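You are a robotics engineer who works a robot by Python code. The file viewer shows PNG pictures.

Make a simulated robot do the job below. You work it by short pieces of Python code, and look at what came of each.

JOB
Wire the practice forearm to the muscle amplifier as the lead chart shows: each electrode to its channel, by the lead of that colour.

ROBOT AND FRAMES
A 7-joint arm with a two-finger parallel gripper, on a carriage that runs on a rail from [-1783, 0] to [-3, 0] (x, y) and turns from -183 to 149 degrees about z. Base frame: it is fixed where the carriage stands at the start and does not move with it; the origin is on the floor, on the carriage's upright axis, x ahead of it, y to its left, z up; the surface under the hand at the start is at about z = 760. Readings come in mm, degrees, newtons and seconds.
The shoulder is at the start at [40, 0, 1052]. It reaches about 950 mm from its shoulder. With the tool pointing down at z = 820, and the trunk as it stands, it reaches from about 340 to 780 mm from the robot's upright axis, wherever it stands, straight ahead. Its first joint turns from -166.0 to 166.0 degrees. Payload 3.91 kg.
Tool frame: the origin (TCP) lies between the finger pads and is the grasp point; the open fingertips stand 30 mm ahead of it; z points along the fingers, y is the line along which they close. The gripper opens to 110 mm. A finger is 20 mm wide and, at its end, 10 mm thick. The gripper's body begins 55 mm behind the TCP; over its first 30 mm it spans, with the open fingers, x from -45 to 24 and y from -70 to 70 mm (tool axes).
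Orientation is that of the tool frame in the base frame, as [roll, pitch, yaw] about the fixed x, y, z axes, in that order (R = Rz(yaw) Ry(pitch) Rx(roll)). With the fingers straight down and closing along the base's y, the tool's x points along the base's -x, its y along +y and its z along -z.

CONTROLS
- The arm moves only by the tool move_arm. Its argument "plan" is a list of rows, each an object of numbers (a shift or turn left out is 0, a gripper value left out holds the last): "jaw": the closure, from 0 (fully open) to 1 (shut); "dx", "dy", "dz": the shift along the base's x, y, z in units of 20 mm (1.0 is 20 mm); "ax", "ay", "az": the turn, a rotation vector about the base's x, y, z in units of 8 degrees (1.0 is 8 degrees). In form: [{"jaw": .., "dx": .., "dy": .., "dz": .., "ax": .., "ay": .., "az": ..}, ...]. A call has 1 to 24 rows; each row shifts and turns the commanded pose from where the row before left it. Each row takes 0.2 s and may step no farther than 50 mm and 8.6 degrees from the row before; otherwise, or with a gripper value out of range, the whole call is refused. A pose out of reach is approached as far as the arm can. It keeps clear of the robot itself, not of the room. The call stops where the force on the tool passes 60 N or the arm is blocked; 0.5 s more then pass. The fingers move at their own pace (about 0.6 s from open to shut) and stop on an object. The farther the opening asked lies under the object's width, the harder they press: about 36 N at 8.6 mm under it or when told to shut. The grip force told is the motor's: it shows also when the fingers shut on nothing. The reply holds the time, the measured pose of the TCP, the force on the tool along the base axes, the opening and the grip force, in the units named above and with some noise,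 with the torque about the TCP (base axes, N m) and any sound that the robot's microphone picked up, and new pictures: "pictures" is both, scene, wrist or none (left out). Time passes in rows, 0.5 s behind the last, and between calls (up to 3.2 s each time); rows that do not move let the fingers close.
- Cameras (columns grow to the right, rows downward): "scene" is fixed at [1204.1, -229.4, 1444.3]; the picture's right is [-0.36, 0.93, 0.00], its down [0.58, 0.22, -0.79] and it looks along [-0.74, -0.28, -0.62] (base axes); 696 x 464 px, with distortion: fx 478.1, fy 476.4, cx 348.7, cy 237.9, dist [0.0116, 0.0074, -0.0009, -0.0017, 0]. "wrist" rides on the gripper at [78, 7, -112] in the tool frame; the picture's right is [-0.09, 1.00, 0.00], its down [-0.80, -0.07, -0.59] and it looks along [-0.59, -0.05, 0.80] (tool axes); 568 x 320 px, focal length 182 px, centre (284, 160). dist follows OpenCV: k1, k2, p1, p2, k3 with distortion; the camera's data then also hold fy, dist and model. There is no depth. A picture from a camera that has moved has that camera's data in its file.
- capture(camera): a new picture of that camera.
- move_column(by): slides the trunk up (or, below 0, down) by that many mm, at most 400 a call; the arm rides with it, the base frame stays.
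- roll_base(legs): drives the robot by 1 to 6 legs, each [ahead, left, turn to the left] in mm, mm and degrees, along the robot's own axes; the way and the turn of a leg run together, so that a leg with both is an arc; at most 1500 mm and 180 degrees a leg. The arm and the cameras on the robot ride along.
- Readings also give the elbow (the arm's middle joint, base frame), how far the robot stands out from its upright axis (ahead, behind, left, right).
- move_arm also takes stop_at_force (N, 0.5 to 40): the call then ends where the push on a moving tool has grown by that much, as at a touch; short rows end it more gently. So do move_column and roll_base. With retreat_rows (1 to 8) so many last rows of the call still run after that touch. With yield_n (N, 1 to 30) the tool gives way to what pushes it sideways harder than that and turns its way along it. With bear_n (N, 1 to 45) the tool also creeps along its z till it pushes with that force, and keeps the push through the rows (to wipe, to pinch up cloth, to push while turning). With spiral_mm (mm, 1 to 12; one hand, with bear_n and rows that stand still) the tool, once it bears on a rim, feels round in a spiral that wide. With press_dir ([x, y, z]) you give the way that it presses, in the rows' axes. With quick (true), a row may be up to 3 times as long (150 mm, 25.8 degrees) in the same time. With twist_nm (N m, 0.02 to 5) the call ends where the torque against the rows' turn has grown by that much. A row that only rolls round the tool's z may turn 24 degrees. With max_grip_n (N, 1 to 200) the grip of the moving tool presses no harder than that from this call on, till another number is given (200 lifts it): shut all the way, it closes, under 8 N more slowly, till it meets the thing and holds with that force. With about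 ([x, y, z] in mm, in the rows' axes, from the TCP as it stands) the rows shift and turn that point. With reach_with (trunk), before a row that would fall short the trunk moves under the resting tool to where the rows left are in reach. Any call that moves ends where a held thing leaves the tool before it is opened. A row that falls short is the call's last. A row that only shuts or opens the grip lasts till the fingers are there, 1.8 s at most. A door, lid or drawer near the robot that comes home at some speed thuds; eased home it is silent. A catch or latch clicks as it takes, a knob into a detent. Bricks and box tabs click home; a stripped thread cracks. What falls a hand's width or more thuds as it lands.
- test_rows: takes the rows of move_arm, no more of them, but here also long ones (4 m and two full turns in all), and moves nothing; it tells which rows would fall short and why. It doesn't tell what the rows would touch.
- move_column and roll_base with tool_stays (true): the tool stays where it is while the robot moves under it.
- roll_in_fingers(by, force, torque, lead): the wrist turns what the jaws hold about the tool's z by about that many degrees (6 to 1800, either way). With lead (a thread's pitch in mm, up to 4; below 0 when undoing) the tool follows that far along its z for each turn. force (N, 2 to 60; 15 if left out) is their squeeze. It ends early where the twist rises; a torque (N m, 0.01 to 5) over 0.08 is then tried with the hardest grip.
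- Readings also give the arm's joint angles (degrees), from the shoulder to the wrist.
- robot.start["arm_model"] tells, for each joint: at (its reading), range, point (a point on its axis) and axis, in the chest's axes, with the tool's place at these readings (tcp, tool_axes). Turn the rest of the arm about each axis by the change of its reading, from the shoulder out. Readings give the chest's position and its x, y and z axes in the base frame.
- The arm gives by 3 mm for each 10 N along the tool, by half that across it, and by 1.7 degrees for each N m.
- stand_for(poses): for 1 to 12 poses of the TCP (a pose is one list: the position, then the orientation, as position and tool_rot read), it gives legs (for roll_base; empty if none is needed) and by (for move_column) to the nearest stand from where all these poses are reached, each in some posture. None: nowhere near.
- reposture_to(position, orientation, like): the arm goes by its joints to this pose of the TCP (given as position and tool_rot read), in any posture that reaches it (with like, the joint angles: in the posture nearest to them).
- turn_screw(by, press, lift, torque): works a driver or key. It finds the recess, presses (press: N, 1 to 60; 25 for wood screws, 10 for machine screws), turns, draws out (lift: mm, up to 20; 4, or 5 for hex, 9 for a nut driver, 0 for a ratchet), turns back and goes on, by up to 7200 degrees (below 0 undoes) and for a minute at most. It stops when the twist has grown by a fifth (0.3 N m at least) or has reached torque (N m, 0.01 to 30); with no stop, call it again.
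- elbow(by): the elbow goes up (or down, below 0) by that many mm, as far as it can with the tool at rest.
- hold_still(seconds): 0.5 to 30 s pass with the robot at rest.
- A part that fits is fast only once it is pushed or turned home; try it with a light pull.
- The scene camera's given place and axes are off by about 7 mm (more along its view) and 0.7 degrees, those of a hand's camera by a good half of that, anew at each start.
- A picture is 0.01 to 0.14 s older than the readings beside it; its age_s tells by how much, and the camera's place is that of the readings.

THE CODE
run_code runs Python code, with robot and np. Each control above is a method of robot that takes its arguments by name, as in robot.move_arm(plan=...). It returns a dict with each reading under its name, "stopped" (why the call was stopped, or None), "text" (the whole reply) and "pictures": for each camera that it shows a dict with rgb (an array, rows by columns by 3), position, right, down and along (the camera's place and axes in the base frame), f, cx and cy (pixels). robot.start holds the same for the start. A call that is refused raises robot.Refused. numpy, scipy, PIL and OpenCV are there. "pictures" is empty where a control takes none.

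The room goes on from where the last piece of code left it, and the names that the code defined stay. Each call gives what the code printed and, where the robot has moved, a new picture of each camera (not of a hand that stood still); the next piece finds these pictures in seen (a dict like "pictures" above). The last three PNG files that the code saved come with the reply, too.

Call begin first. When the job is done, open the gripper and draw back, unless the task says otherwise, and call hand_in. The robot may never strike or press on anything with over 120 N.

Request:
begin()

```text
The code runs in /workdir/runs/start0.
time_s: 0.0
position: [78.6, -425.3, 1105.0]
tool_rot: [179.9, 0.0, 179.9]
ft_force: [0.5, -0.5, -0.9]
ft_torque: [0.01, 0.02, 0.02]
grip_width: 110.0
gripper_force: 0.1
joint angles: [82.1, 6.8, -3.1, 107.8, 0.4, 65.4, -85.4]
elbow: [49.5, -84.7, 1425.0]
trunk travel left (down, up): [-497.0, 93.0]
robot x, y, heading: [0.9, 1.7, 0.1]
stands out: [209.0, 1993.0, 234.0, 494.0]
chest position: [0.4, -0.0, 1052.2]
chest axes: [[1.0, 0.0, 0.0], [0.0, 1.0, 0.0], [0.0, 0.0, 1.0]]
at 0 s; pictures: scene, wrist
```

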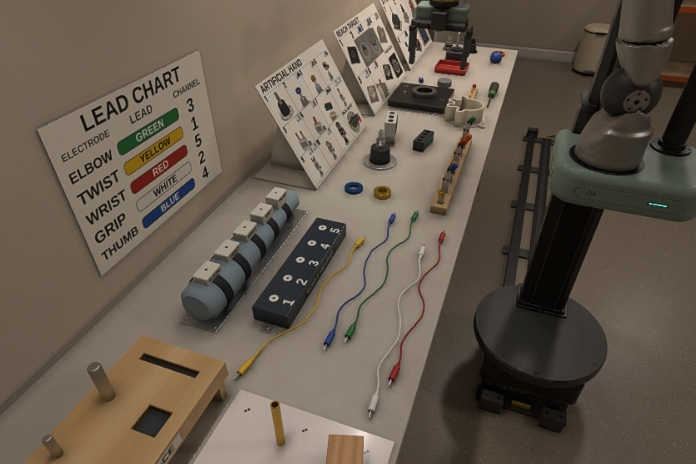

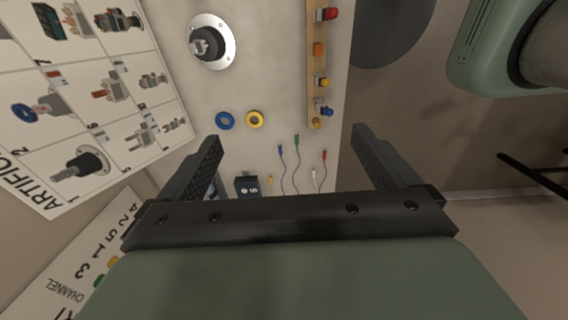

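```python
import numpy as np, cv2, os
from PIL import Image
s=robot.start
for k,v in s.items():
    if k!='pictures': print(k, v)
for c,p in s['pictures'].items():
    print(c,{k:(v if k!='rgb' else v.shape) for k,v in p.items()})
im=s['pictures']['scene']['rgb']
Image.fromarray(im).crop((20,30,260,290)).resize((960,1040),Image.LANCZOS).save('chart.png')
Image.fromarray(im).crop((160,170,470,430)).resize((1240,1040),Image.LANCZOS).save('work.png')
print([m for m in dir(robot) if not m.startswith('_')])
```

```text
stopped None
text time_s: 0.0
position: [78.6, -425.3, 1105.0]
tool_rot: [179.9, 0.0, 179.9]
ft_force: [0.5, -0.5, -0.9]
ft_torque: [0.01, 0.02, 0.02]
grip_width: 110.0
gripper_force: 0.1
joint angles: [82.1, 6.8, -3.1, 107.8, 0.4, 65.4, -85.4]
elbow: [49.5, -84.7, 1425.0]
trunk travel left (down, up): [-497.0, 93.0]
robot x, y, heading: [0.9, 1.7, 0.1]
stands out: [209.0, 1993.0, 234.0, 494.0]
chest position: [0.4, -0.0, 1052.2]
chest axes: [[1.0, 0.0, 0.0], [0.0, 1.0, 0.0], [0.0, 0.0, 1.0]]
time_s 0.0
position [78.6, -425.3, 1105.0]
tool_rot [179.9, 0.0, 179.9]
ft_force [0.5, -0.5, -0.9]
ft_torque [0.01, 0.02, 0.02]
grip_width 110.0
gripper_force 0.1
joint angles [82.1, 6.8, -3.1, 107.8, 0.4, 65.4, -85.4]
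elbow [49.5, -84.7, 1425.0]
trunk travel left (down, up) [-497.0, 93.0]
robot x, y, heading [0.9, 1.7, 0.1]
stands out [209.0, 1993.0, 234.0, 494.0]
chest position [0.4, -0.0, 1052.2]
chest axes [[1.0, 0.0, 0.0], [0.0, 1.0, 0.0], [0.0, 0.0, 1.0]]
arm_model {'at': [82.15, 6.81, -3.07, 107.79, 0.4, 65.41, -85.37], 'range': [[-164.0, 164.0], [-84.0, 118.0], [-147.0, 147.0], [2.0, 147.0], [-164.0, 164.0], [-115.0, 115.0], [-172.0, 172.0]], 'point': [[40.0, 0.0, -160.0], [40.0, 0.0, 0.0], [41.8, -13.4, 113.2], [49.3, -82.0, 372.8], [59.3, -202.1, 359.3], [77.2, -424.0, 257.4], [77.2, -424.0, 187.4]], 'axis': [[0.0, 0.0, -1.0], [0.9906, 0.1366, 0.0], [0.0162, -0.1175, 0.9929], [0.9965, 0.0837, -0.0064], [0.0734, -0.9063, -0.4162], [0.9967, 0.0808, -0.0001], [-0.0001, 0.0001, -1.0]], 'slides': [False, False, False, False, False, False, False], 'tcp': [77.2, -424.0, 52.4], 'tool_axes': [[-1.0, -0.0001, 0.0001], [-0.0001, 1.0, 0.0001], [-0.0001, 0.0001, -1.0]]}
scene {'position': array([1204.1, -229.4, 1444.3]), 'right': array([-0.3572,  0.934 ,  0.    ]), 'down': array([ 0.5757,  0.2202, -0.7874]), 'along': array([-0.7355, -0.2813, -0.6164]), 'f': 478.1, 'cx': 348.7, 'cy': 237.9, 'fy': 476.4, 'dist': array([ 0.0116,  0.0074, -0.0009, -0.0017,  0.    ]), 'model': 'radial', 'age_s': 0.035, 'rgb': (464, 696, 3)}
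wrist {'position': array([  -3.1, -416.4, 1216.9]), 'right': array([8.88e-02, 9.96e-01, 3.00e-04]), 'down': array([ 0.8015, -0.0716,  0.5936]), 'along': array([ 0.5912, -0.0525, -0.8048]), 'f': 182.5, 'cx': 284.0, 'cy': 160.0, 'age_s': 0.047, 'rgb': (320, 568, 3)}
['Refused', 'start']
at 0 s; pictures: chart.png, work.png
```

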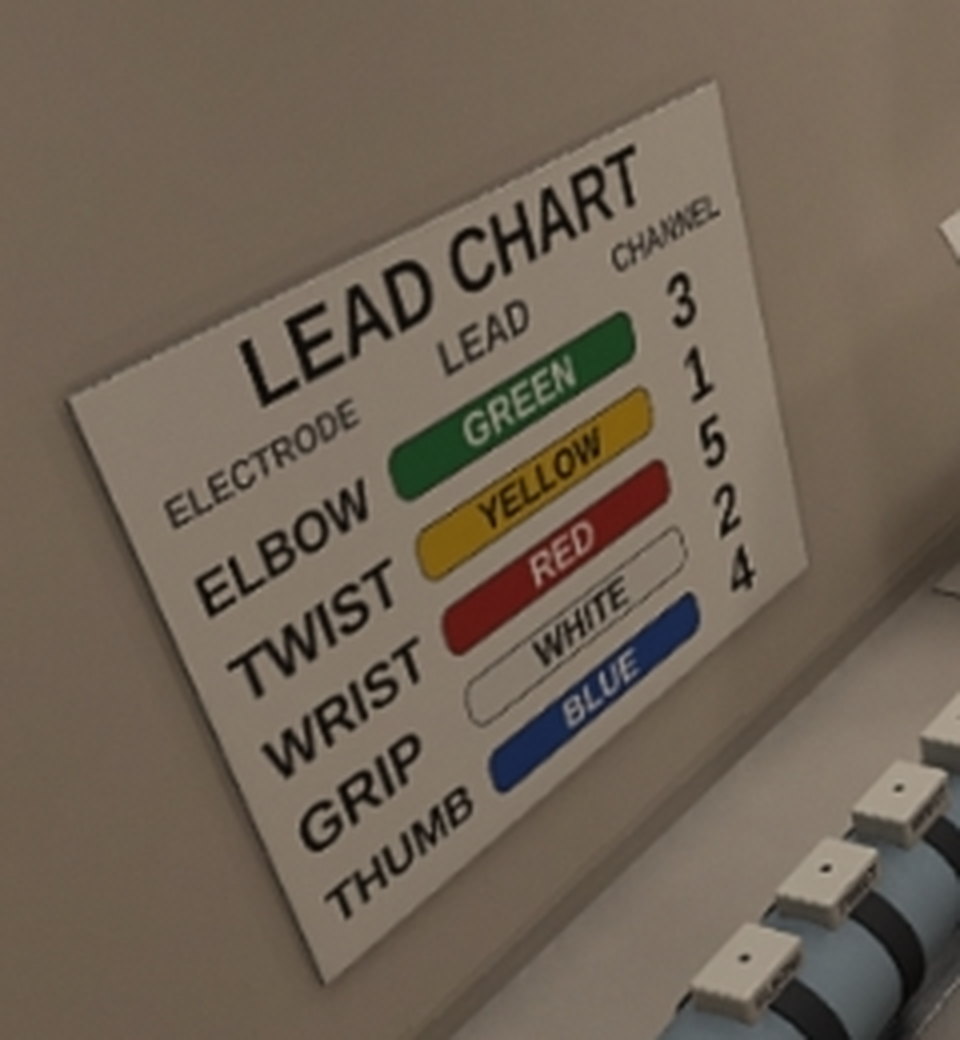

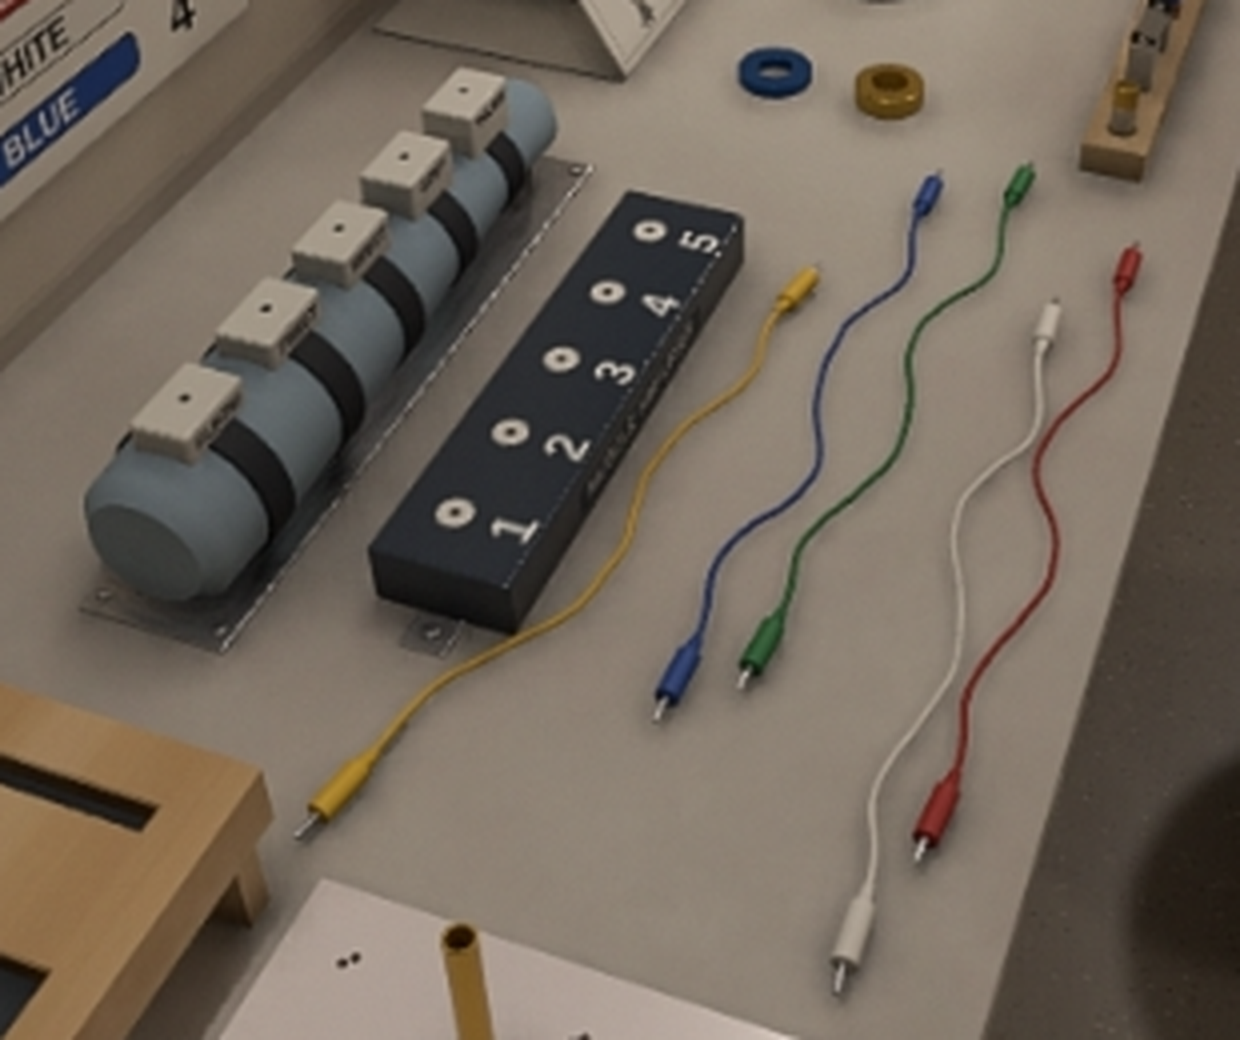

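```python
from scipy.spatial.transform import Rotation as Rot
np.set_printoptions(precision=2,suppress=True,linewidth=160)
def ray(p,uv):
    uv=np.array(uv,float)
    K=np.array([[p['f'],0,p['cx']],[0,p.get('fy',p['f']),p['cy']],[0,0,1]])
    if 'dist' in p:
        x,y=cv2.undistortPoints(uv.reshape(1,1,2),K,np.array(p['dist'],float)).ravel()
    else:
        x,y=(uv[0]-p['cx'])/p['f'],(uv[1]-p['cy'])/p['f']
    d=x*np.array(p['right'])+y*np.array(p['down'])+np.array(p['along'])
    return np.array(p['position'],float),d/np.linalg.norm(d)
def onz(p,uv,z):
    o,d=ray(p,uv); return o+d*(z-o[2])/d[2]
def proj(p,X):
    X=np.array(X,float).reshape(-1,3)-np.array(p['position'])
    c=np.stack([X@p['right'],X@p['down'],X@p['along']],1)
    K=np.array([[p['f'],0,p['cx']],[0,p.get('fy',p['f']),p['cy']],[0,0,1]])
    uv,_=cv2.projectPoints(c,np.zeros(3),np.zeros(3),K,np.array(p.get('dist',np.zeros(5)),float))
    return uv.reshape(-1,2).squeeze()
S0=s['pictures']['scene']; W0=s['pictures']['wrist']
def c(u,v): return (160+u/4-0.5,170+v/4-0.5)
for n,uv,z in [('ch1',(454,512),795),('ch2',(510,432),795),('ch3',(560,358),795),('ch4',(607,291),795),('ch5',(650,231),795),
 ('e1',(185,398),850),('e2',(265,308),850),('e3',(339,228),850),('e4',(404,157),850),('e5',(463,90),850),
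 ('yN',(340,788),765),('yF',(800,288),765),('bN',(678,675),765),('bF',(928,195),765),('gN',(762,645),765),('gF',(1020,187),765),('wN',(853,930),765),('wF',(1048,322),765),('rN',(938,812),765),('rF',(1128,268),765),
 ('edge',(985,1030),760),('edge',(1235,190),760),('wall',(0,365),760),('wall',(370,15),760),('wood',(262,772),810),('white',(322,880),775),('strip',(1085,165),760),('strip',(1140,178),760),('ring',(775,72),765),('ring2',(888,88),770),('card',(622,75),760),('card',(378,30),760)]:
    print(n,onz(S0,c(*uv),z))
print('peg',onz(S0,(279,444),775))
for uv in [(38,129),(199,50),(222,172),(101,276)]:
    o,d=ray(S0,uv); print(o+d*(-800-o[1])/d[1])
```

```text
ch1 [ 652.74 -594.05  795.  ]
ch2 [ 593.11 -594.54  795.  ]
ch3 [ 532.86 -595.89  795.  ]
ch4 [ 472.87 -596.35  795.  ]
ch5 [ 414.25 -596.29  795.  ]
e1 [ 677.75 -714.87  850.  ]
e2 [ 607.18 -716.62  850.  ]
e3 [ 536.5  -716.93  850.  ]
e4 [ 466.99 -717.54  850.  ]
e5 [ 394.95 -719.41  850.  ]
yN [ 792.04 -577.76  765.  ]
yF [ 397.24 -511.59  765.  ]
bN [ 683.44 -466.75  765.  ]
bF [ 283.64 -469.91  765.  ]
gN [ 653.27 -437.44  765.  ]
gF [ 255.47 -419.76  765.  ]
wN [ 779.07 -350.59  765.  ]
wF [ 376.58 -371.79  765.  ]
rN [ 712.78 -335.05  765.  ]
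rF [ 311.94 -340.62  765.  ]
edge [ 798.98 -290.08  760.  ]
edge [ 204.43 -296.78  760.  ]
wall [ 610.87 -897.75  760.  ]
wall [ 208.89 -900.1   760.  ]
wood [ 823.65 -588.02  810.  ]
white [ 839.79 -556.12  775.  ]
strip [ 210.81 -389.22  760.  ]
strip [ 212.54 -354.07  760.  ]
ring [ 185.03 -606.15  765.  ]
ring2 [ 184.56 -527.55  770.  ]
card [ 217.73 -703.19  760.  ]
card [ 224.83 -884.63  760.  ]
peg [ 899.59 -454.56  775.  ]
[ 814.56 -800.   1175.74]
[ 467.11 -800.   1177.65]
[ 467.97 -800.    925.51]
[ 816.64 -800.    923.83]
at 0 s; pictures: none, as the robot has not moved
```

```python
def tri(obs):
    A=np.zeros((3,3));b=np.zeros(3)
    for p,uv in obs:
        o,d=ray(p,uv); M=np.eye(3)-np.outer(d,d); A+=M; b+=M@o
    X=np.linalg.solve(A,b)
    return X,[np.round(proj(p,X)-np.array(uv),1) for p,uv in obs]
print(tri([(S0,c(775,72)),(W0,(224,120))]))
print(tri([(S0,c(888,82)),(W0,(254.5,119))]))
print(tri([(S0,c(928,195)),(W0,(280,149.5))]))
print(tri([(S0,c(1128,268)),(W0,(324.5,155))]))
print(tri([(S0,c(650,231)),(W0,(244,191))]))
def rpy(R): return Rot.from_matrix(R).as_euler('xyz',degrees=True)
def Rm(e): return Rot.from_euler('xyz',e,degrees=True).as_matrix()
def Rtool(az,tilt,flip=False):
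    # tool z leans by tilt from straight down toward azimuth az; camera (tool +x) on the upper/far side unless flip
    a,t=np.radians(az),np.radians(tilt)
    h=np.array([np.cos(a),np.sin(a),0]); up=np.array([0,0,1.])
    z=h*np.sin(t)-up*np.cos(t); x=h*np.cos(t)+up*np.sin(t)
    if flip: x=-x
    return np.stack([x,np.cross(z,x),z],1)
for name,P in [('e1',(678,-715,875)),('e2',(607,-717,875)),('e3',(536,-717,875)),('ch1',(653,-594,820)),('ch2',(593,-594,820)),('ch3',(533,-594,820))]:
    az=np.degrees(np.arctan2(P[1],P[0]))
    for t in (30,45,60,75,90):
        try:
            r=robot.stand_for(poses=[list(P)+list(rpy(Rtool(az,t)))])
            print(name,t,r['text'] if isinstance(r,dict) else r)
        except Exception as e: print(name,t,'ERR',e)
Image.fromarray(W0['rgb']).resize((1420,800),Image.LANCZOS).save('w.png')
Image.fromarray(S0['rgb']).crop((440,0,696,464)).resize((640,1160),Image.LANCZOS).save('rob.png')
```

```text
(array([ 185.81, -599.86,  763.38]), [array([2.1, 1.1]), array([-2.3,  0.7])])
(array([ 186.14, -518.52,  774.08]), [array([3.2, 1.1]), array([-3.3,  1. ])])
(array([ 288.98, -461.15,  768.44]), [array([2.9, 0.8]), array([-2.4,  0.7])])
(array([ 317.71, -331.84,  771.09]), [array([3.6, 0.2]), array([-2.7,  0.5])])
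(array([ 420.12, -589.44,  798.17]), [array([1.7, 1. ]), array([-1.3,  0.5])])
e1 30 legs: None
by: None
e1 45 legs: None
by: None
e1 60 legs: None
by: None
e1 75 legs: None
by: None
solution.py:74: UserWarning: Gimbal lock detected. Setting third angle to zero since it is not possible to uniquely determine all angles.
e1 90 legs: None
by: None
e2 30 legs: None
by: None
e2 45 legs: None
by: None
e2 60 legs: None
by: None
e2 75 legs: [[0.0, 0.0, -30.0]]
by: -100.0
e2 90 legs: [[0.0, 0.0, -15.0]]
by: -100.0
e3 30 legs: None
by: None
e3 45 legs: None
by: None
e3 60 legs: []
by: 0.0
e3 75 legs: []
by: -100.0
e3 90 legs: []
by: -100.0
ch1 30 legs: None
by: None
ch1 45 legs: [[0.0, 0.0, -15.0]]
by: -100.0
ch1 60 legs: []
by: -100.0
ch1 75 legs: []
by: -100.0
ch1 90 legs: []
by: -200.0
ch2 30 legs: [[0.0, 0.0, -15.0]]
by: 0.0
ch2 45 legs: []
by: 0.0
ch2 60 legs: []
by: -100.0
ch2 75 legs: []
by: -100.0
ch2 90 legs: []
by: -200.0
ch3 30 legs: []
by: 0.0
ch3 45 legs: []
by: 0.0
ch3 60 legs: []
by: -100.0
ch3 75 legs: []
by: -100.0
ch3 90 legs: []
by: -100.0
at 0 s; pictures: scene, wrist, w.png, rob.png
```

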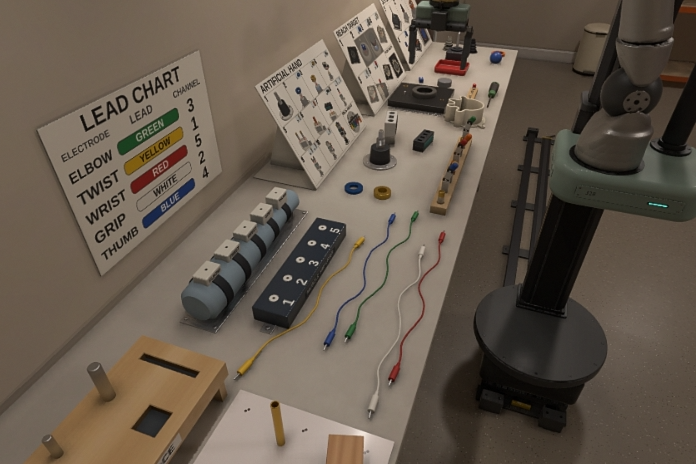

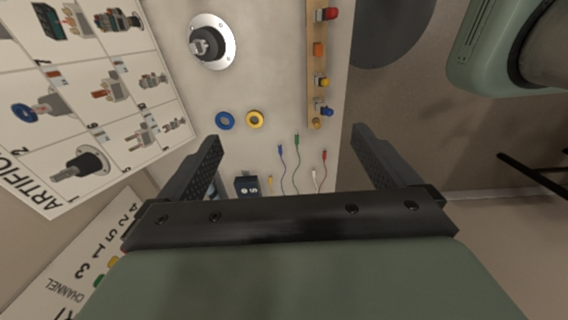

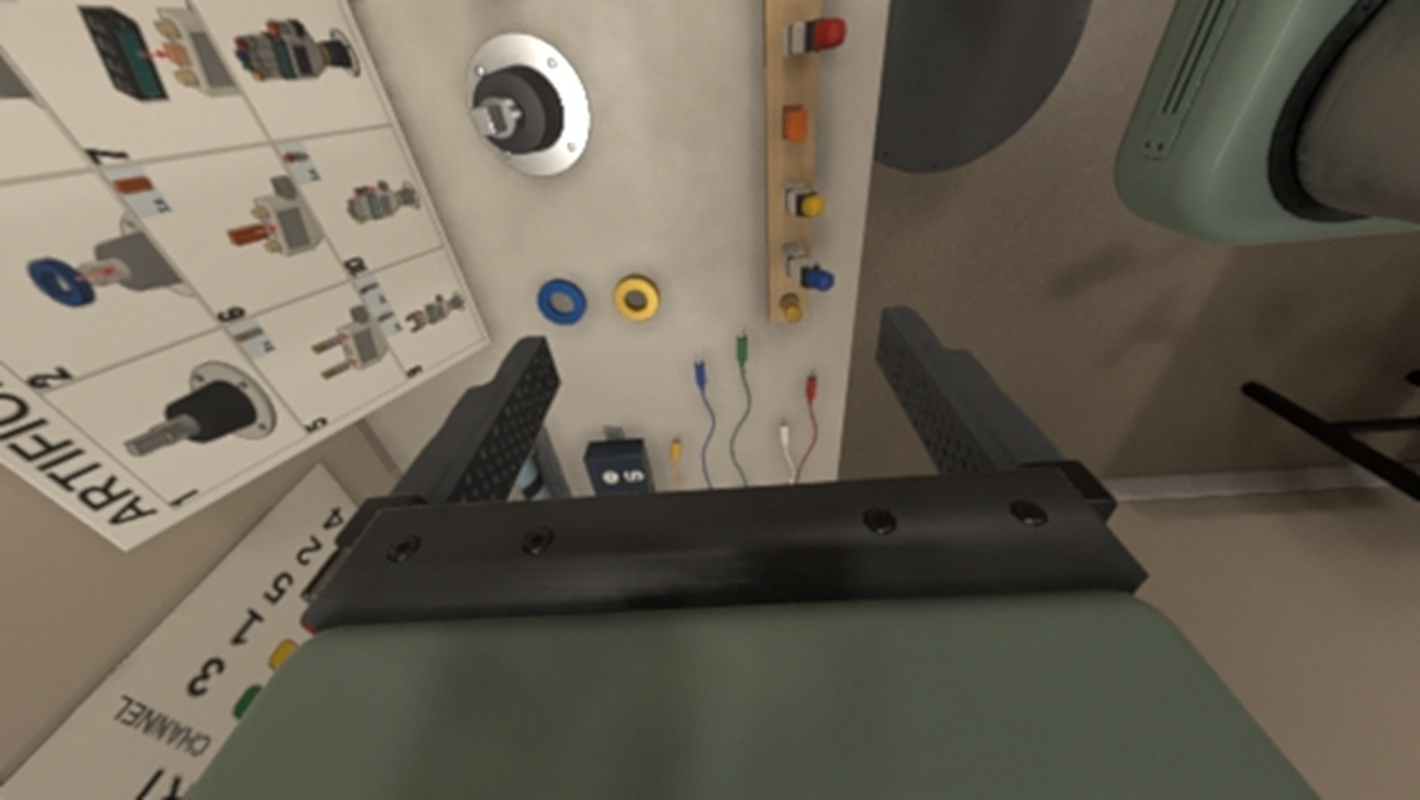

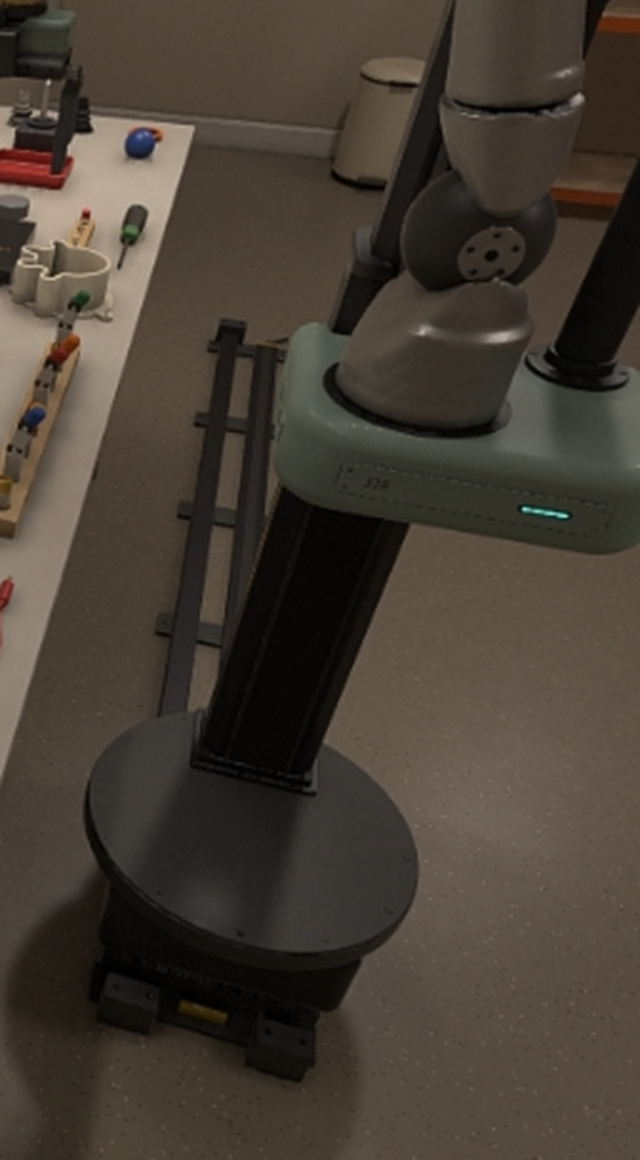

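```python
import warnings; warnings.filterwarnings('ignore')
import time, pickle
AM=s['arm_model']
def fk_chest(q,full=False):
    pts=np.array(AM['point'],float); ax=np.array(AM['axis'],float)
    R=np.eye(3); t=np.zeros(3); P=[];A=[]
    for i in range(7):
        p=R@pts[i]+t; a=R@ax[i]; a/=np.linalg.norm(a); P.append(p);A.append(a)
        Ri=Rot.from_rotvec(a*np.radians(q[i]-AM['at'][i])).as_matrix()
        R=Ri@R; t=Ri@(t-p)+p
    tcp=R@np.array(AM['tcp'])+t; Rt=R@np.array(AM['tool_axes']).T
    return (tcp,Rt,np.array(P),np.array(A)) if full else (tcp,Rt)
st=dict(s); LOG=[]
def upd(r,show=True):
    global st
    st=r; LOG.append({k:v for k,v in r.items() if k!='pictures'})
    if show: brief(r)
    return r
def brief(r):
    print('t',r['time_s'],'pos',r['position'],'rot',r['tool_rot'],'F',r['ft_force'],'T',r['ft_torque'],'w',r['grip_width'],r['gripper_force'],'q',r['joint angles'],'chestz',r['chest position'][2],'STOP:' if r['stopped'] else '',r['stopped'] or '')
    ex=[l for l in r['text'].split('\n') if l.split(':')[0] not in ('time_s','position','tool_rot','ft_force','ft_torque','grip_width','gripper_force','joint angles','elbow','trunk travel left (down, up)','robot x, y, heading','stands out','chest position','chest axes')]
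    if ex: print('   ',ex)
def cur(): return np.array(st['position'],float),Rm(st['tool_rot'])
def rows_between(p0,R0,p1,R1,step=30,ang=7,n=None):
    d=np.array(p1,float)-p0; rv=Rot.from_matrix(R1@R0.T).as_rotvec(degrees=True)
    if n is None: n=max(1,int(np.ceil(max(np.linalg.norm(d)/step,np.linalg.norm(rv)/ang))))
    return [dict(dx=float(d[0]/n/20),dy=float(d[1]/n/20),dz=float(d[2]/n/20),ax=float(rv[0]/n/8),ay=float(rv[1]/n/8),az=float(rv[2]/n/8)) for _ in range(n)]
def path_rows(way,step=30,ang=7):
    p,R=cur(); rows=[]
    for p1,R1 in way:
        p1=p if p1 is None else np.array(p1,float); R1=R if R1 is None else R1
        rows+=rows_between(p,R,p1,R1,step,ang); p,R=p1,R1
    return rows
def run_rows(rows,show=True,**kw):
    for i in range(0,len(rows),24):
        r=upd(robot.move_arm(plan=rows[i:i+24],**kw),show and (i+24>=len(rows)))
        if r['stopped']:
            if not(show and (i+24>=len(rows))): brief(r)
            break
    return r
def go(p=None,R=None,step=30,ang=7,show=True,**kw): return run_rows(path_rows([(p,R)],step,ang),show,**kw)
def test(way):
    rows=path_rows(way,step=1e9,ang=60)
    r=robot.test_rows(plan=rows); return r
print(test([((400,-400,1080),Rtool(-45,0,True))]))
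r=go((400,-400,1080),Rtool(-45,0,True))
r=upd(robot.roll_base(legs=[[0,0,-46]],tool_stays=True))
print(r['text'])
```

```text
{'stopped': None, 'text': 'every row is in reach', 'every row is in reach': '', 'pictures': {}}
t 2.7 pos [396.9, -398.1, 1079.3] rot [-179.6, 0.1, 134.8] F [0.1, -0.8, 0.2] T [0.0, -0.03, 0.0] w 110.0 0.0 q [51.3, 23.7, 4.6, 88.5, -2.4, 67.8, -1.1] chestz 1052.1  
    ["joints allow a turn about the tool's z of: [220.0, -210.0]"]
t 9.4 pos [398.5, -396.6, 1078.5] rot [-179.7, 0.1, 135.5] F [0.3, -0.8, 0.0] T [0.01, 0.0, 0.01] w 110.0 0.1 q [16.5, 23.2, 23.3, 91.4, -10.0, 67.4, 7.9] chestz 1051.9  
time_s: 9.4
position: [398.5, -396.6, 1078.5]
tool_rot: [-179.7, 0.1, 135.5]
ft_force: [0.3, -0.8, 0.0]
ft_torque: [0.01, 0.0, 0.01]
grip_width: 110.0
gripper_force: 0.1
joint angles: [16.5, 23.2, 23.3, 91.4, -10.0, 67.4, 7.9]
elbow: [124.4, -183.0, 1389.4]
trunk travel left (down, up): [-497.0, 93.0]
robot x, y, heading: [0.4, -0.4, -45.4]
stands out: [607.0, 1478.0, 234.0, 1506.0]
chest position: [0.4, -0.0, 1051.9]
chest axes: [[0.6996, -0.7146, 0.0], [0.7146, 0.6996, 0.0], [0.0, 0.0, 1.0]]
at 9 s; pictures: scene, wrist
```

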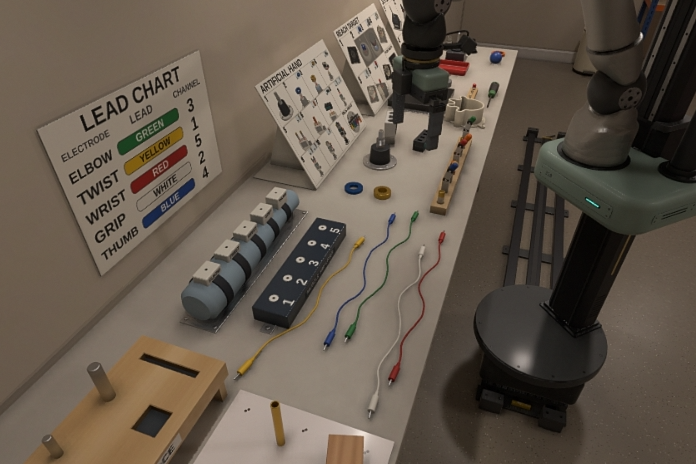

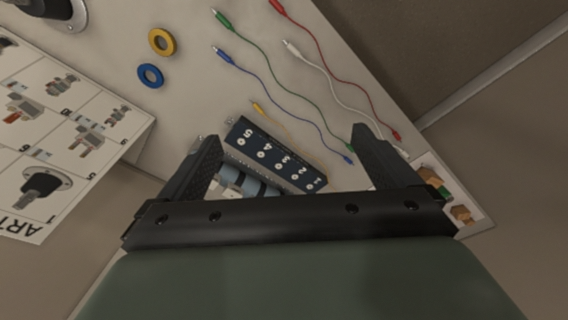

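```python
VIEWS={}
def snap(name=None,cam='wrist',n=3):
    ims=[];ps=[];Rs=[];cs=[]
    for i in range(n):
        r=robot.capture(camera=cam); p=r['pictures'][cam]
        ims.append(p['rgb'].astype(float)); cs.append(p)
        if 'position' in r: ps.append(r['position']); Rs.append(Rm(r['tool_rot']))
    v=dict(cs[-1]); v['rgb']=np.clip(np.mean(ims,0)+.5,0,255).astype(np.uint8); v['f32']=np.mean(ims,0).astype(np.float32)
    for k in ('position','right','down','along'): v[k]=np.mean([c_[k] for c_ in cs],0)
    if ps:
        v['tcp']=np.mean(ps,0); v['R']=Rot.from_matrix(np.array(Rs)).mean().as_matrix(); v['tcps']=np.array(ps)
        upd(r,False)
    v['cams']=np.array([c_['position'] for c_ in cs])
    if name: VIEWS[name]=v
    return v
def save(v,name,box=None,k=2.5,rot=False):
    im=Image.fromarray(v['rgb'])
    if box: im=im.crop(box)
    im=im.resize((int(im.width*k),int(im.height*k)),Image.BICUBIC)
    if rot: im=im.rotate(180)
    im.save(name)
v=snap('a0',n=5); print(v.get('tcps'),v['cams'])
print(test([((440,-600,930),Rtool(-90,30,True))]))
go((440,-600,930),Rtool(-90,30,True))
v=snap('a1',n=4); print(v.get('tcps')); save(v,'a1.png',rot=True)
```

```text
None [[ 347.4 -334.3 1191.1]
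 [ 347.4 -334.3 1191.1]
 [ 347.4 -334.3 1191.1]
 [ 347.4 -334.3 1191.1]
 [ 347.4 -334.3 1191.1]]
{'stopped': None, 'text': 'every row is in reach', 'every row is in reach': '', 'pictures': {}}
t 11.7 pos [440.1, -599.1, 932.0] rot [179.8, 29.9, 89.8] F [0.5, 0.5, -1.0] T [0.01, -0.03, 0.01] w 110.0 0.2 q [-0.1, 47.5, -5.3, 76.8, -26.8, 35.8, 60.9] chestz 1051.9  
    ["joints allow a turn about the tool's z of: [160.0, -250.0]"]
None
at 12 s; pictures: scene, wrist, a1.png
```

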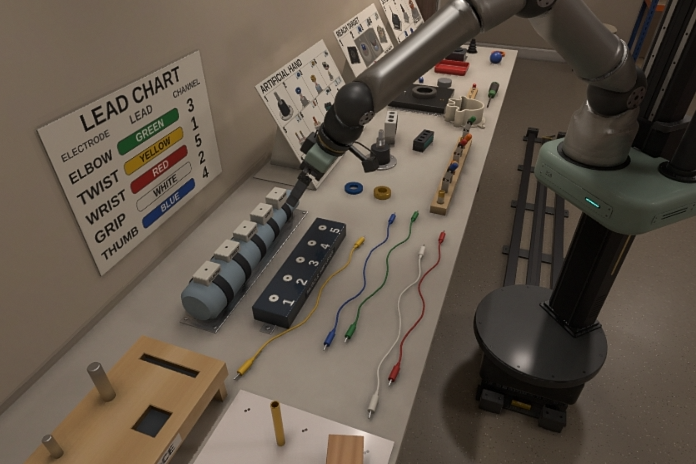

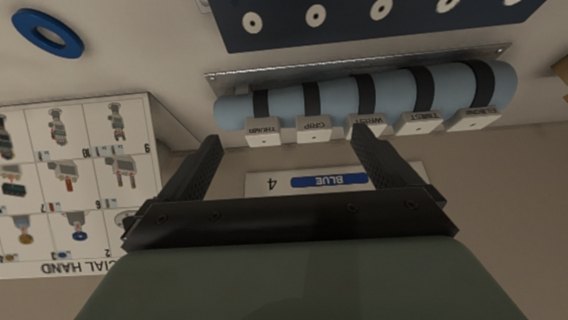

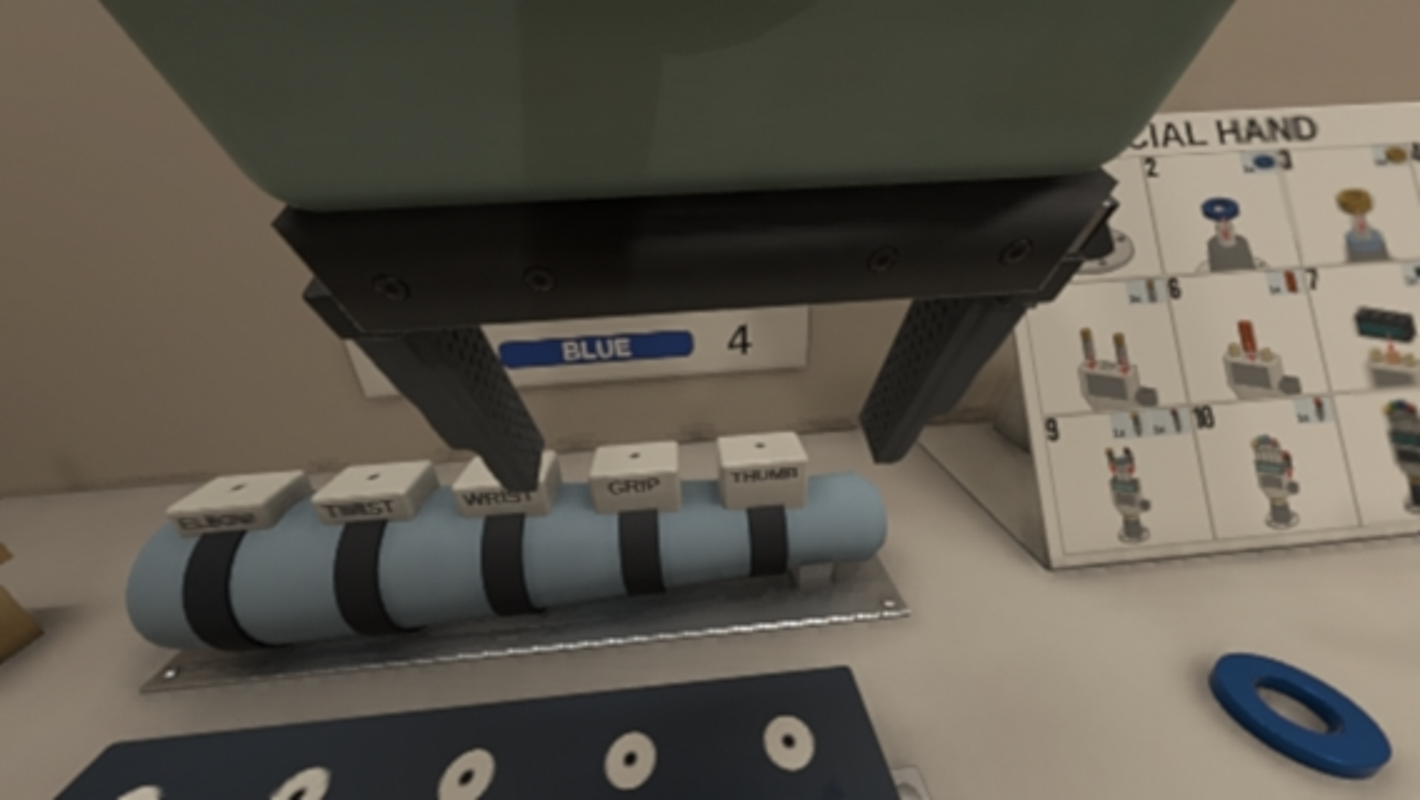

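```python
r=robot.capture(camera='wrist'); print({k:v for k,v in r.items() if k!='pictures'})
for i in range(6):
    r=upd(robot.hold_still(seconds=0.5),False); r2=robot.capture(camera='wrist'); p=r2['pictures']['wrist']
    R=Rm(r['tool_rot']); print(r['position'],r['tool_rot'],r['joint angles'],r['robot x, y, heading'],p['position'],R.T@(p['position']-np.array(r['position'])),np.round(R.T@p['along'],4).tolist(),np.round(R.T@p['right'],4).tolist())
    ch=np.array(r['chest axes']).T; t,Rt=fk_chest(r['joint angles']); print('   fk',ch@t+r['chest position'],rpy(ch@Rt))
sc=snap('s1',cam='scene',n=4); save(sc,'s1.png',box=(260,60,460,230),k=6)
```

```text
{'stopped': None, 'text': 'taken', 'taken': ''}
[440.2, -598.8, 931.8] [179.8, 29.9, 89.9] [-0.2, 47.4, -5.4, 77.0, -26.9, 35.7, 60.9] [0.4, -0.4, -45.4] [ 443.9 -475.8  992.1] [  76.57    3.88 -113.58] [-0.5923, -0.0516, 0.8041] [-0.0881, 0.9961, -0.0009]
   fk [ 440.52 -599.14  932.66] [179.91  29.89  90.07]
[440.1, -598.8, 931.8] [179.8, 29.9, 89.9] [-0.1, 47.4, -5.4, 77.0, -26.9, 35.7, 60.9] [0.4, -0.4, -45.4] [ 443.8 -475.8  992.1] [  76.57    3.88 -113.58] [-0.5921, -0.0517, 0.8043] [-0.088, 0.9961, -0.0008]
   fk [ 439.52 -599.86  932.66] [179.91  29.89  89.97]
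[440.2, -598.8, 931.8] [179.8, 29.9, 89.9] [-0.1, 47.4, -5.3, 77.0, -26.9, 35.7, 60.9] [0.4, -0.4, -45.4] [ 443.8 -475.8  992.1] [  76.57    3.78 -113.58] [-0.5921, -0.0517, 0.8043] [-0.088, 0.9961, -0.0007]
   fk [ 440.3  -599.26  932.52] [179.85  29.84  90.01]
[440.2, -598.8, 931.8] [179.8, 29.9, 89.9] [-0.1, 47.4, -5.3, 77.0, -26.9, 35.7, 60.9] [0.4, -0.4, -45.4] [ 443.8 -475.8  992.1] [  76.57    3.78 -113.58] [-0.5921, -0.0516, 0.8043] [-0.088, 0.9961, -0.0007]
   fk [ 440.3  -599.26  932.52] [179.85  29.84  90.01]
[440.2, -598.8, 931.8] [179.8, 29.9, 89.9] [-0.1, 47.4, -5.3, 77.0, -26.9, 35.7, 60.9] [0.4, -0.4, -45.4] [ 443.8 -475.8  992.1] [  76.57    3.78 -113.58] [-0.5921, -0.0517, 0.8043] [-0.088, 0.9961, -0.0007]
   fk [ 440.3  -599.26  932.52] [179.85  29.84  90.01]
[440.2, -598.8, 931.8] [179.8, 29.9, 89.9] [-0.1, 47.4, -5.3, 77.0, -26.9, 35.7, 60.9] [0.4, -0.4, -45.4] [ 443.8 -475.8  992.1] [  76.57    3.78 -113.58] [-0.5921, -0.0517, 0.8043] [-0.088, 0.9961, -0.0007]
   fk [ 440.3  -599.26  932.52] [179.85  29.84  90.01]
at 15 s; pictures: scene, wrist, s1.png
```

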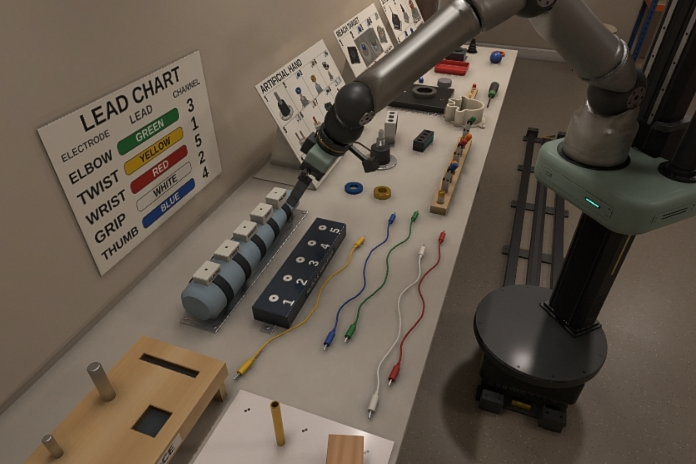

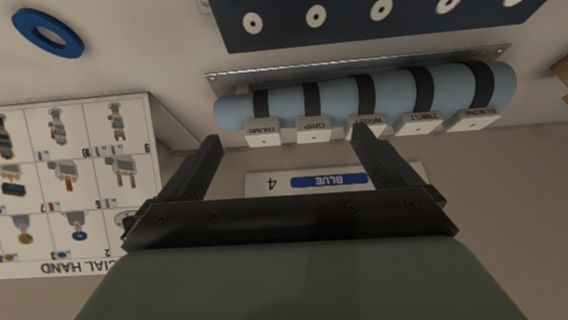

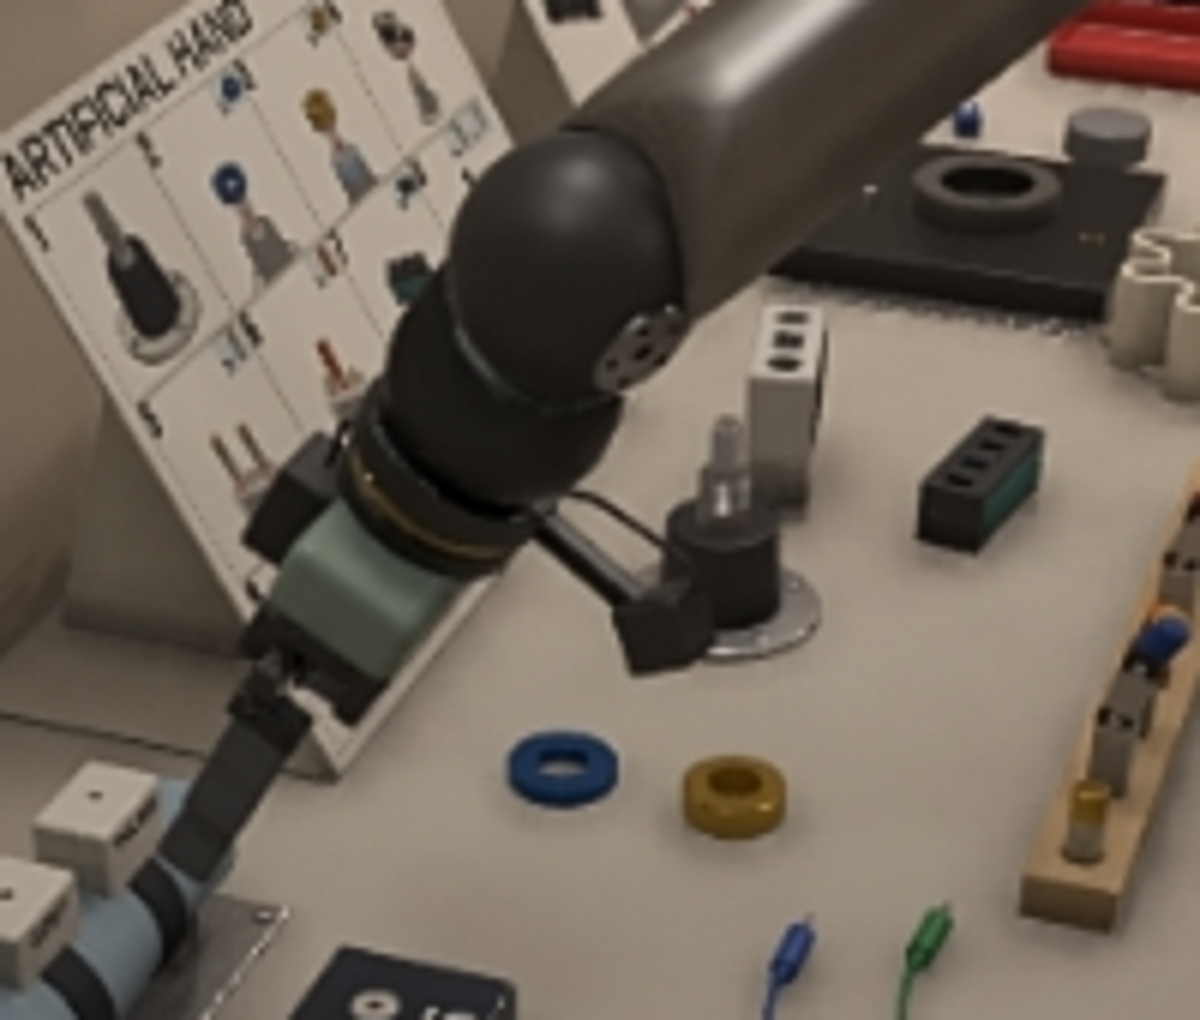

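```python
def snap(name=None,cam='wrist',n=3):
    ims=[];cs=[]
    for i in range(n):
        p=robot.capture(camera=cam)['pictures'][cam]; ims.append(p['rgb'].astype(np.float32)); cs.append(p)
    v=dict(cs[-1]); v['f32']=np.mean(ims,0); v['rgb']=np.clip(v['f32']+.5,0,255).astype(np.uint8)
    v['tcp'],v['R']=cur(); v['q']=np.array(st['joint angles']); v['chest']=np.array(st['chest position']); v['ch']=np.array(st['chest axes']).T; v['w']=st['grip_width']
    if name: VIEWS[name]=v
    return v
def settle(t=0.5,show=False): return upd(robot.hold_still(seconds=t),show)
def rep(v):
    t,Rt=fk_chest(v['q']); t=v['ch']@t+v['chest']
    print('   tcp',v['tcp'],'cam in tool',v['R'].T@(v['position']-v['tcp']),'fk-tcp',t-v['tcp'])
snap('a1')
poses=[('a2',(440,-630,930),Rtool(-90,5,True)),('a3',(520,-600,920),Rtool(-70,20,True)),('a4',(560,-560,900),Rtool(-45,30,True)),('a5',(470,-560,900),Rtool(-45,0,True)),('a6',(470,-600,920),Rtool(0,0,True))]
for n,p,R in poses:
    t=test([(p,R)])['text']
    if 'every row' not in t: print(n,t); continue
    go(p,R); settle(); v=snap(n); rep(v)
def sheet(names,fn,k=1.25,cols=2,box=(0,0,568,230)):
    ims=[np.array(Image.fromarray(VIEWS[n]['rgb']).crop(box).resize((int((box[2]-box[0])*k),int((box[3]-box[1])*k)),Image.BICUBIC)) for n in names if n in VIEWS]
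    while len(ims)%cols: ims.append(np.zeros_like(ims[0]))
    Image.fromarray(np.vstack([np.hstack(ims[i:i+cols]) for i in range(0,len(ims),cols)])).save(fn)
sheet([n for n,_,_ in poses],'sheet.png')
```

```text
t 16.0 pos [440.3, -630.8, 928.9] rot [-179.9, 5.3, 89.9] F [-0.9, 0.6, 0.0] T [0.0, -0.03, -0.03] w 110.0 0.1 q [12.3, 63.7, 9.4, 41.2, -12.2, 71.6, 39.5] chestz 1051.9  
    ["joints allow a turn about the tool's z of: [140.0, -220.0]"]
   tcp [ 440.4 -631.   928.5] cam in tool [  78.73    5.95 -113.02] fk-tcp [0.39 0.46 0.71]
t 17.7 pos [520.0, -601.0, 920.5] rot [180.0, 19.8, 110.2] F [0.0, -0.7, 0.0] T [-0.01, 0.02, 0.01] w 110.0 0.1 q [5.5, 58.7, 8.8, 54.5, -19.5, 49.9, 32.4] chestz 1051.9  
    ["joints allow a turn about the tool's z of: [160.0, -220.0]"]
   tcp [ 520.  -600.8  920.3] cam in tool [  79.48    6.18 -112.16] fk-tcp [ 0.32  0.52 -0.68]
t 19.4 pos [561.3, -556.9, 899.1] rot [-179.7, 29.9, 135.1] F [0.5, 0.0, -0.4] T [-0.01, -0.01, 0.0] w 110.0 0.0 q [8.3, 54.6, 16.5, 70.3, -26.7, 28.0, 17.7] chestz 1050.7  
    ["joints allow a turn about the tool's z of: [210.0, -210.0]"]
   tcp [ 561.1 -556.9  898.9] cam in tool [  79.25    5.05 -114.2 ] fk-tcp [ 0.27 -0.76 -0.31]
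t 21.3 pos [469.6, -559.5, 900.9] rot [179.9, 0.3, 134.9] F [0.4, 0.2, -0.2] T [-0.01, -0.02, 0.02] w 110.0 0.0 q [14.2, 60.4, 21.4, 54.7, -19.8, 67.6, 4.0] chestz 1050.7  
    ["joints allow a turn about the tool's z of: [190.0, -190.0]"]
   tcp [ 469.6 -559.7  900.8] cam in tool [  78.27    4.44 -112.54] fk-tcp [ 0.69 -1.77  0.28]
t 23.6 pos [470.7, -602.2, 920.8] rot [179.9, -0.1, 179.9] F [0.4, 0.2, 0.8] T [-0.01, 0.0, -0.02] w 110.0 0.0 q [14.5, 69.1, 27.5, 34.5, -26.1, 80.1, -44.6] chestz 1050.7  
    ["joints allow a turn about the tool's z of: [230.0, -130.0]"]
   tcp [ 470.5 -602.3  920.4] cam in tool [  79.62    5.92 -112.35] fk-tcp [ 0.12 -1.24 -0.62]
at 24 s; pictures: scene, wrist, sheet.png
```

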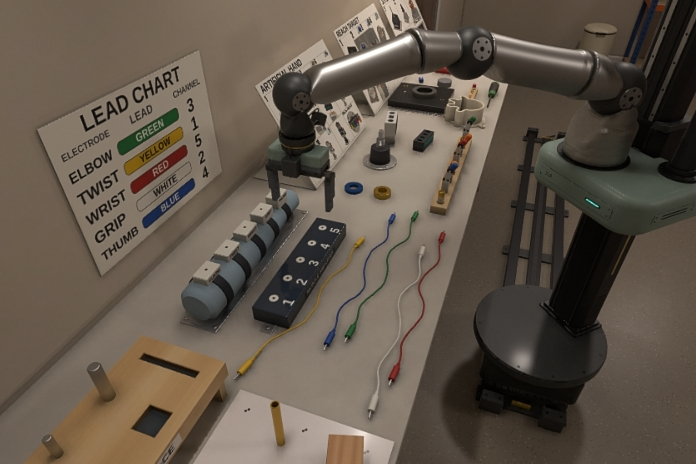

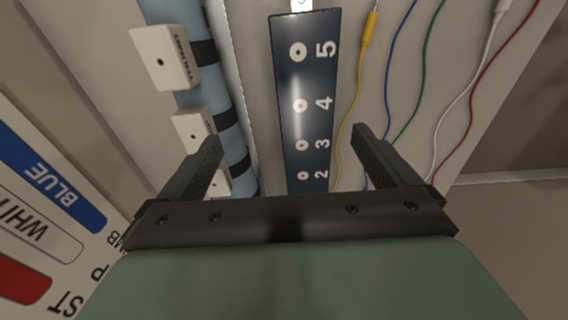

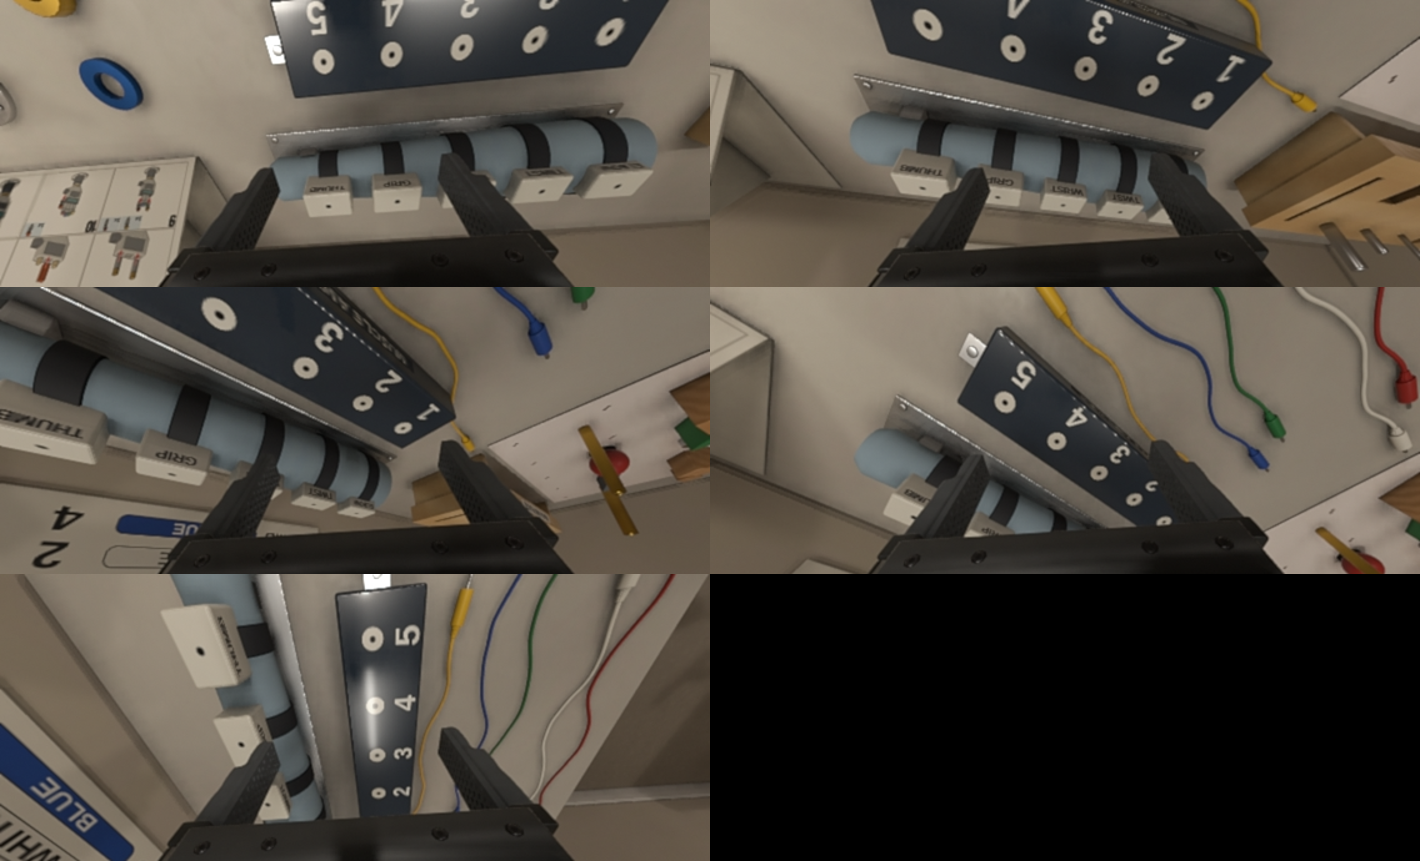

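```python
way=[((450,-480,960),Rtool(-60,0,True)),((450,-480,960),Rtool(-120,0,True)),((450,-480,940),Rtool(0,0,False))]
print(test(way)['text'])
run_rows(path_rows(way)); settle(); rep(snap('b1'))
for way in ([((520,-560,940),Rtool(-30,40)),((600,-640,940),Rtool(-46,70))],
            [((520,-560,940),Rtool(-30,40)),((600,-640,940),Rtool(-46,70)),((660,-695,900),Rtool(-46,80))],
            [((520,-560,940),Rtool(-30,40)),((600,-640,940),Rtool(-46,60)),((653,-594,830),Rtool(-42,55))],
            [((520,-560,940),Rtool(-30,40)),((540,-700,940),Rtool(-60,50)),((395,-719,900),Rtool(-70,45))]):
    print(test(way)['text'])
```

```text
every row is in reach
t 30.2 pos [449.8, -478.7, 939.7] rot [180.0, -0.4, 0.2] F [-0.5, -0.4, 0.5] T [0.02, 0.0, 0.0] w 110.0 0.1 q [-3.5, 44.0, -7.9, 77.8, 6.7, 58.5, 128.5] chestz 1053.0  
    ["joints allow a turn about the tool's z of: [70.0, -340.0]"]
   tcp [ 449.8 -478.7  939.6] cam in tool [  76.34    8.5  -111.67] fk-tcp [ 0.46 -1.22  0.44]
every row is in reach
every row is in reach
every row is in reach
every row is in reach
at 31 s; pictures: scene, wrist
```

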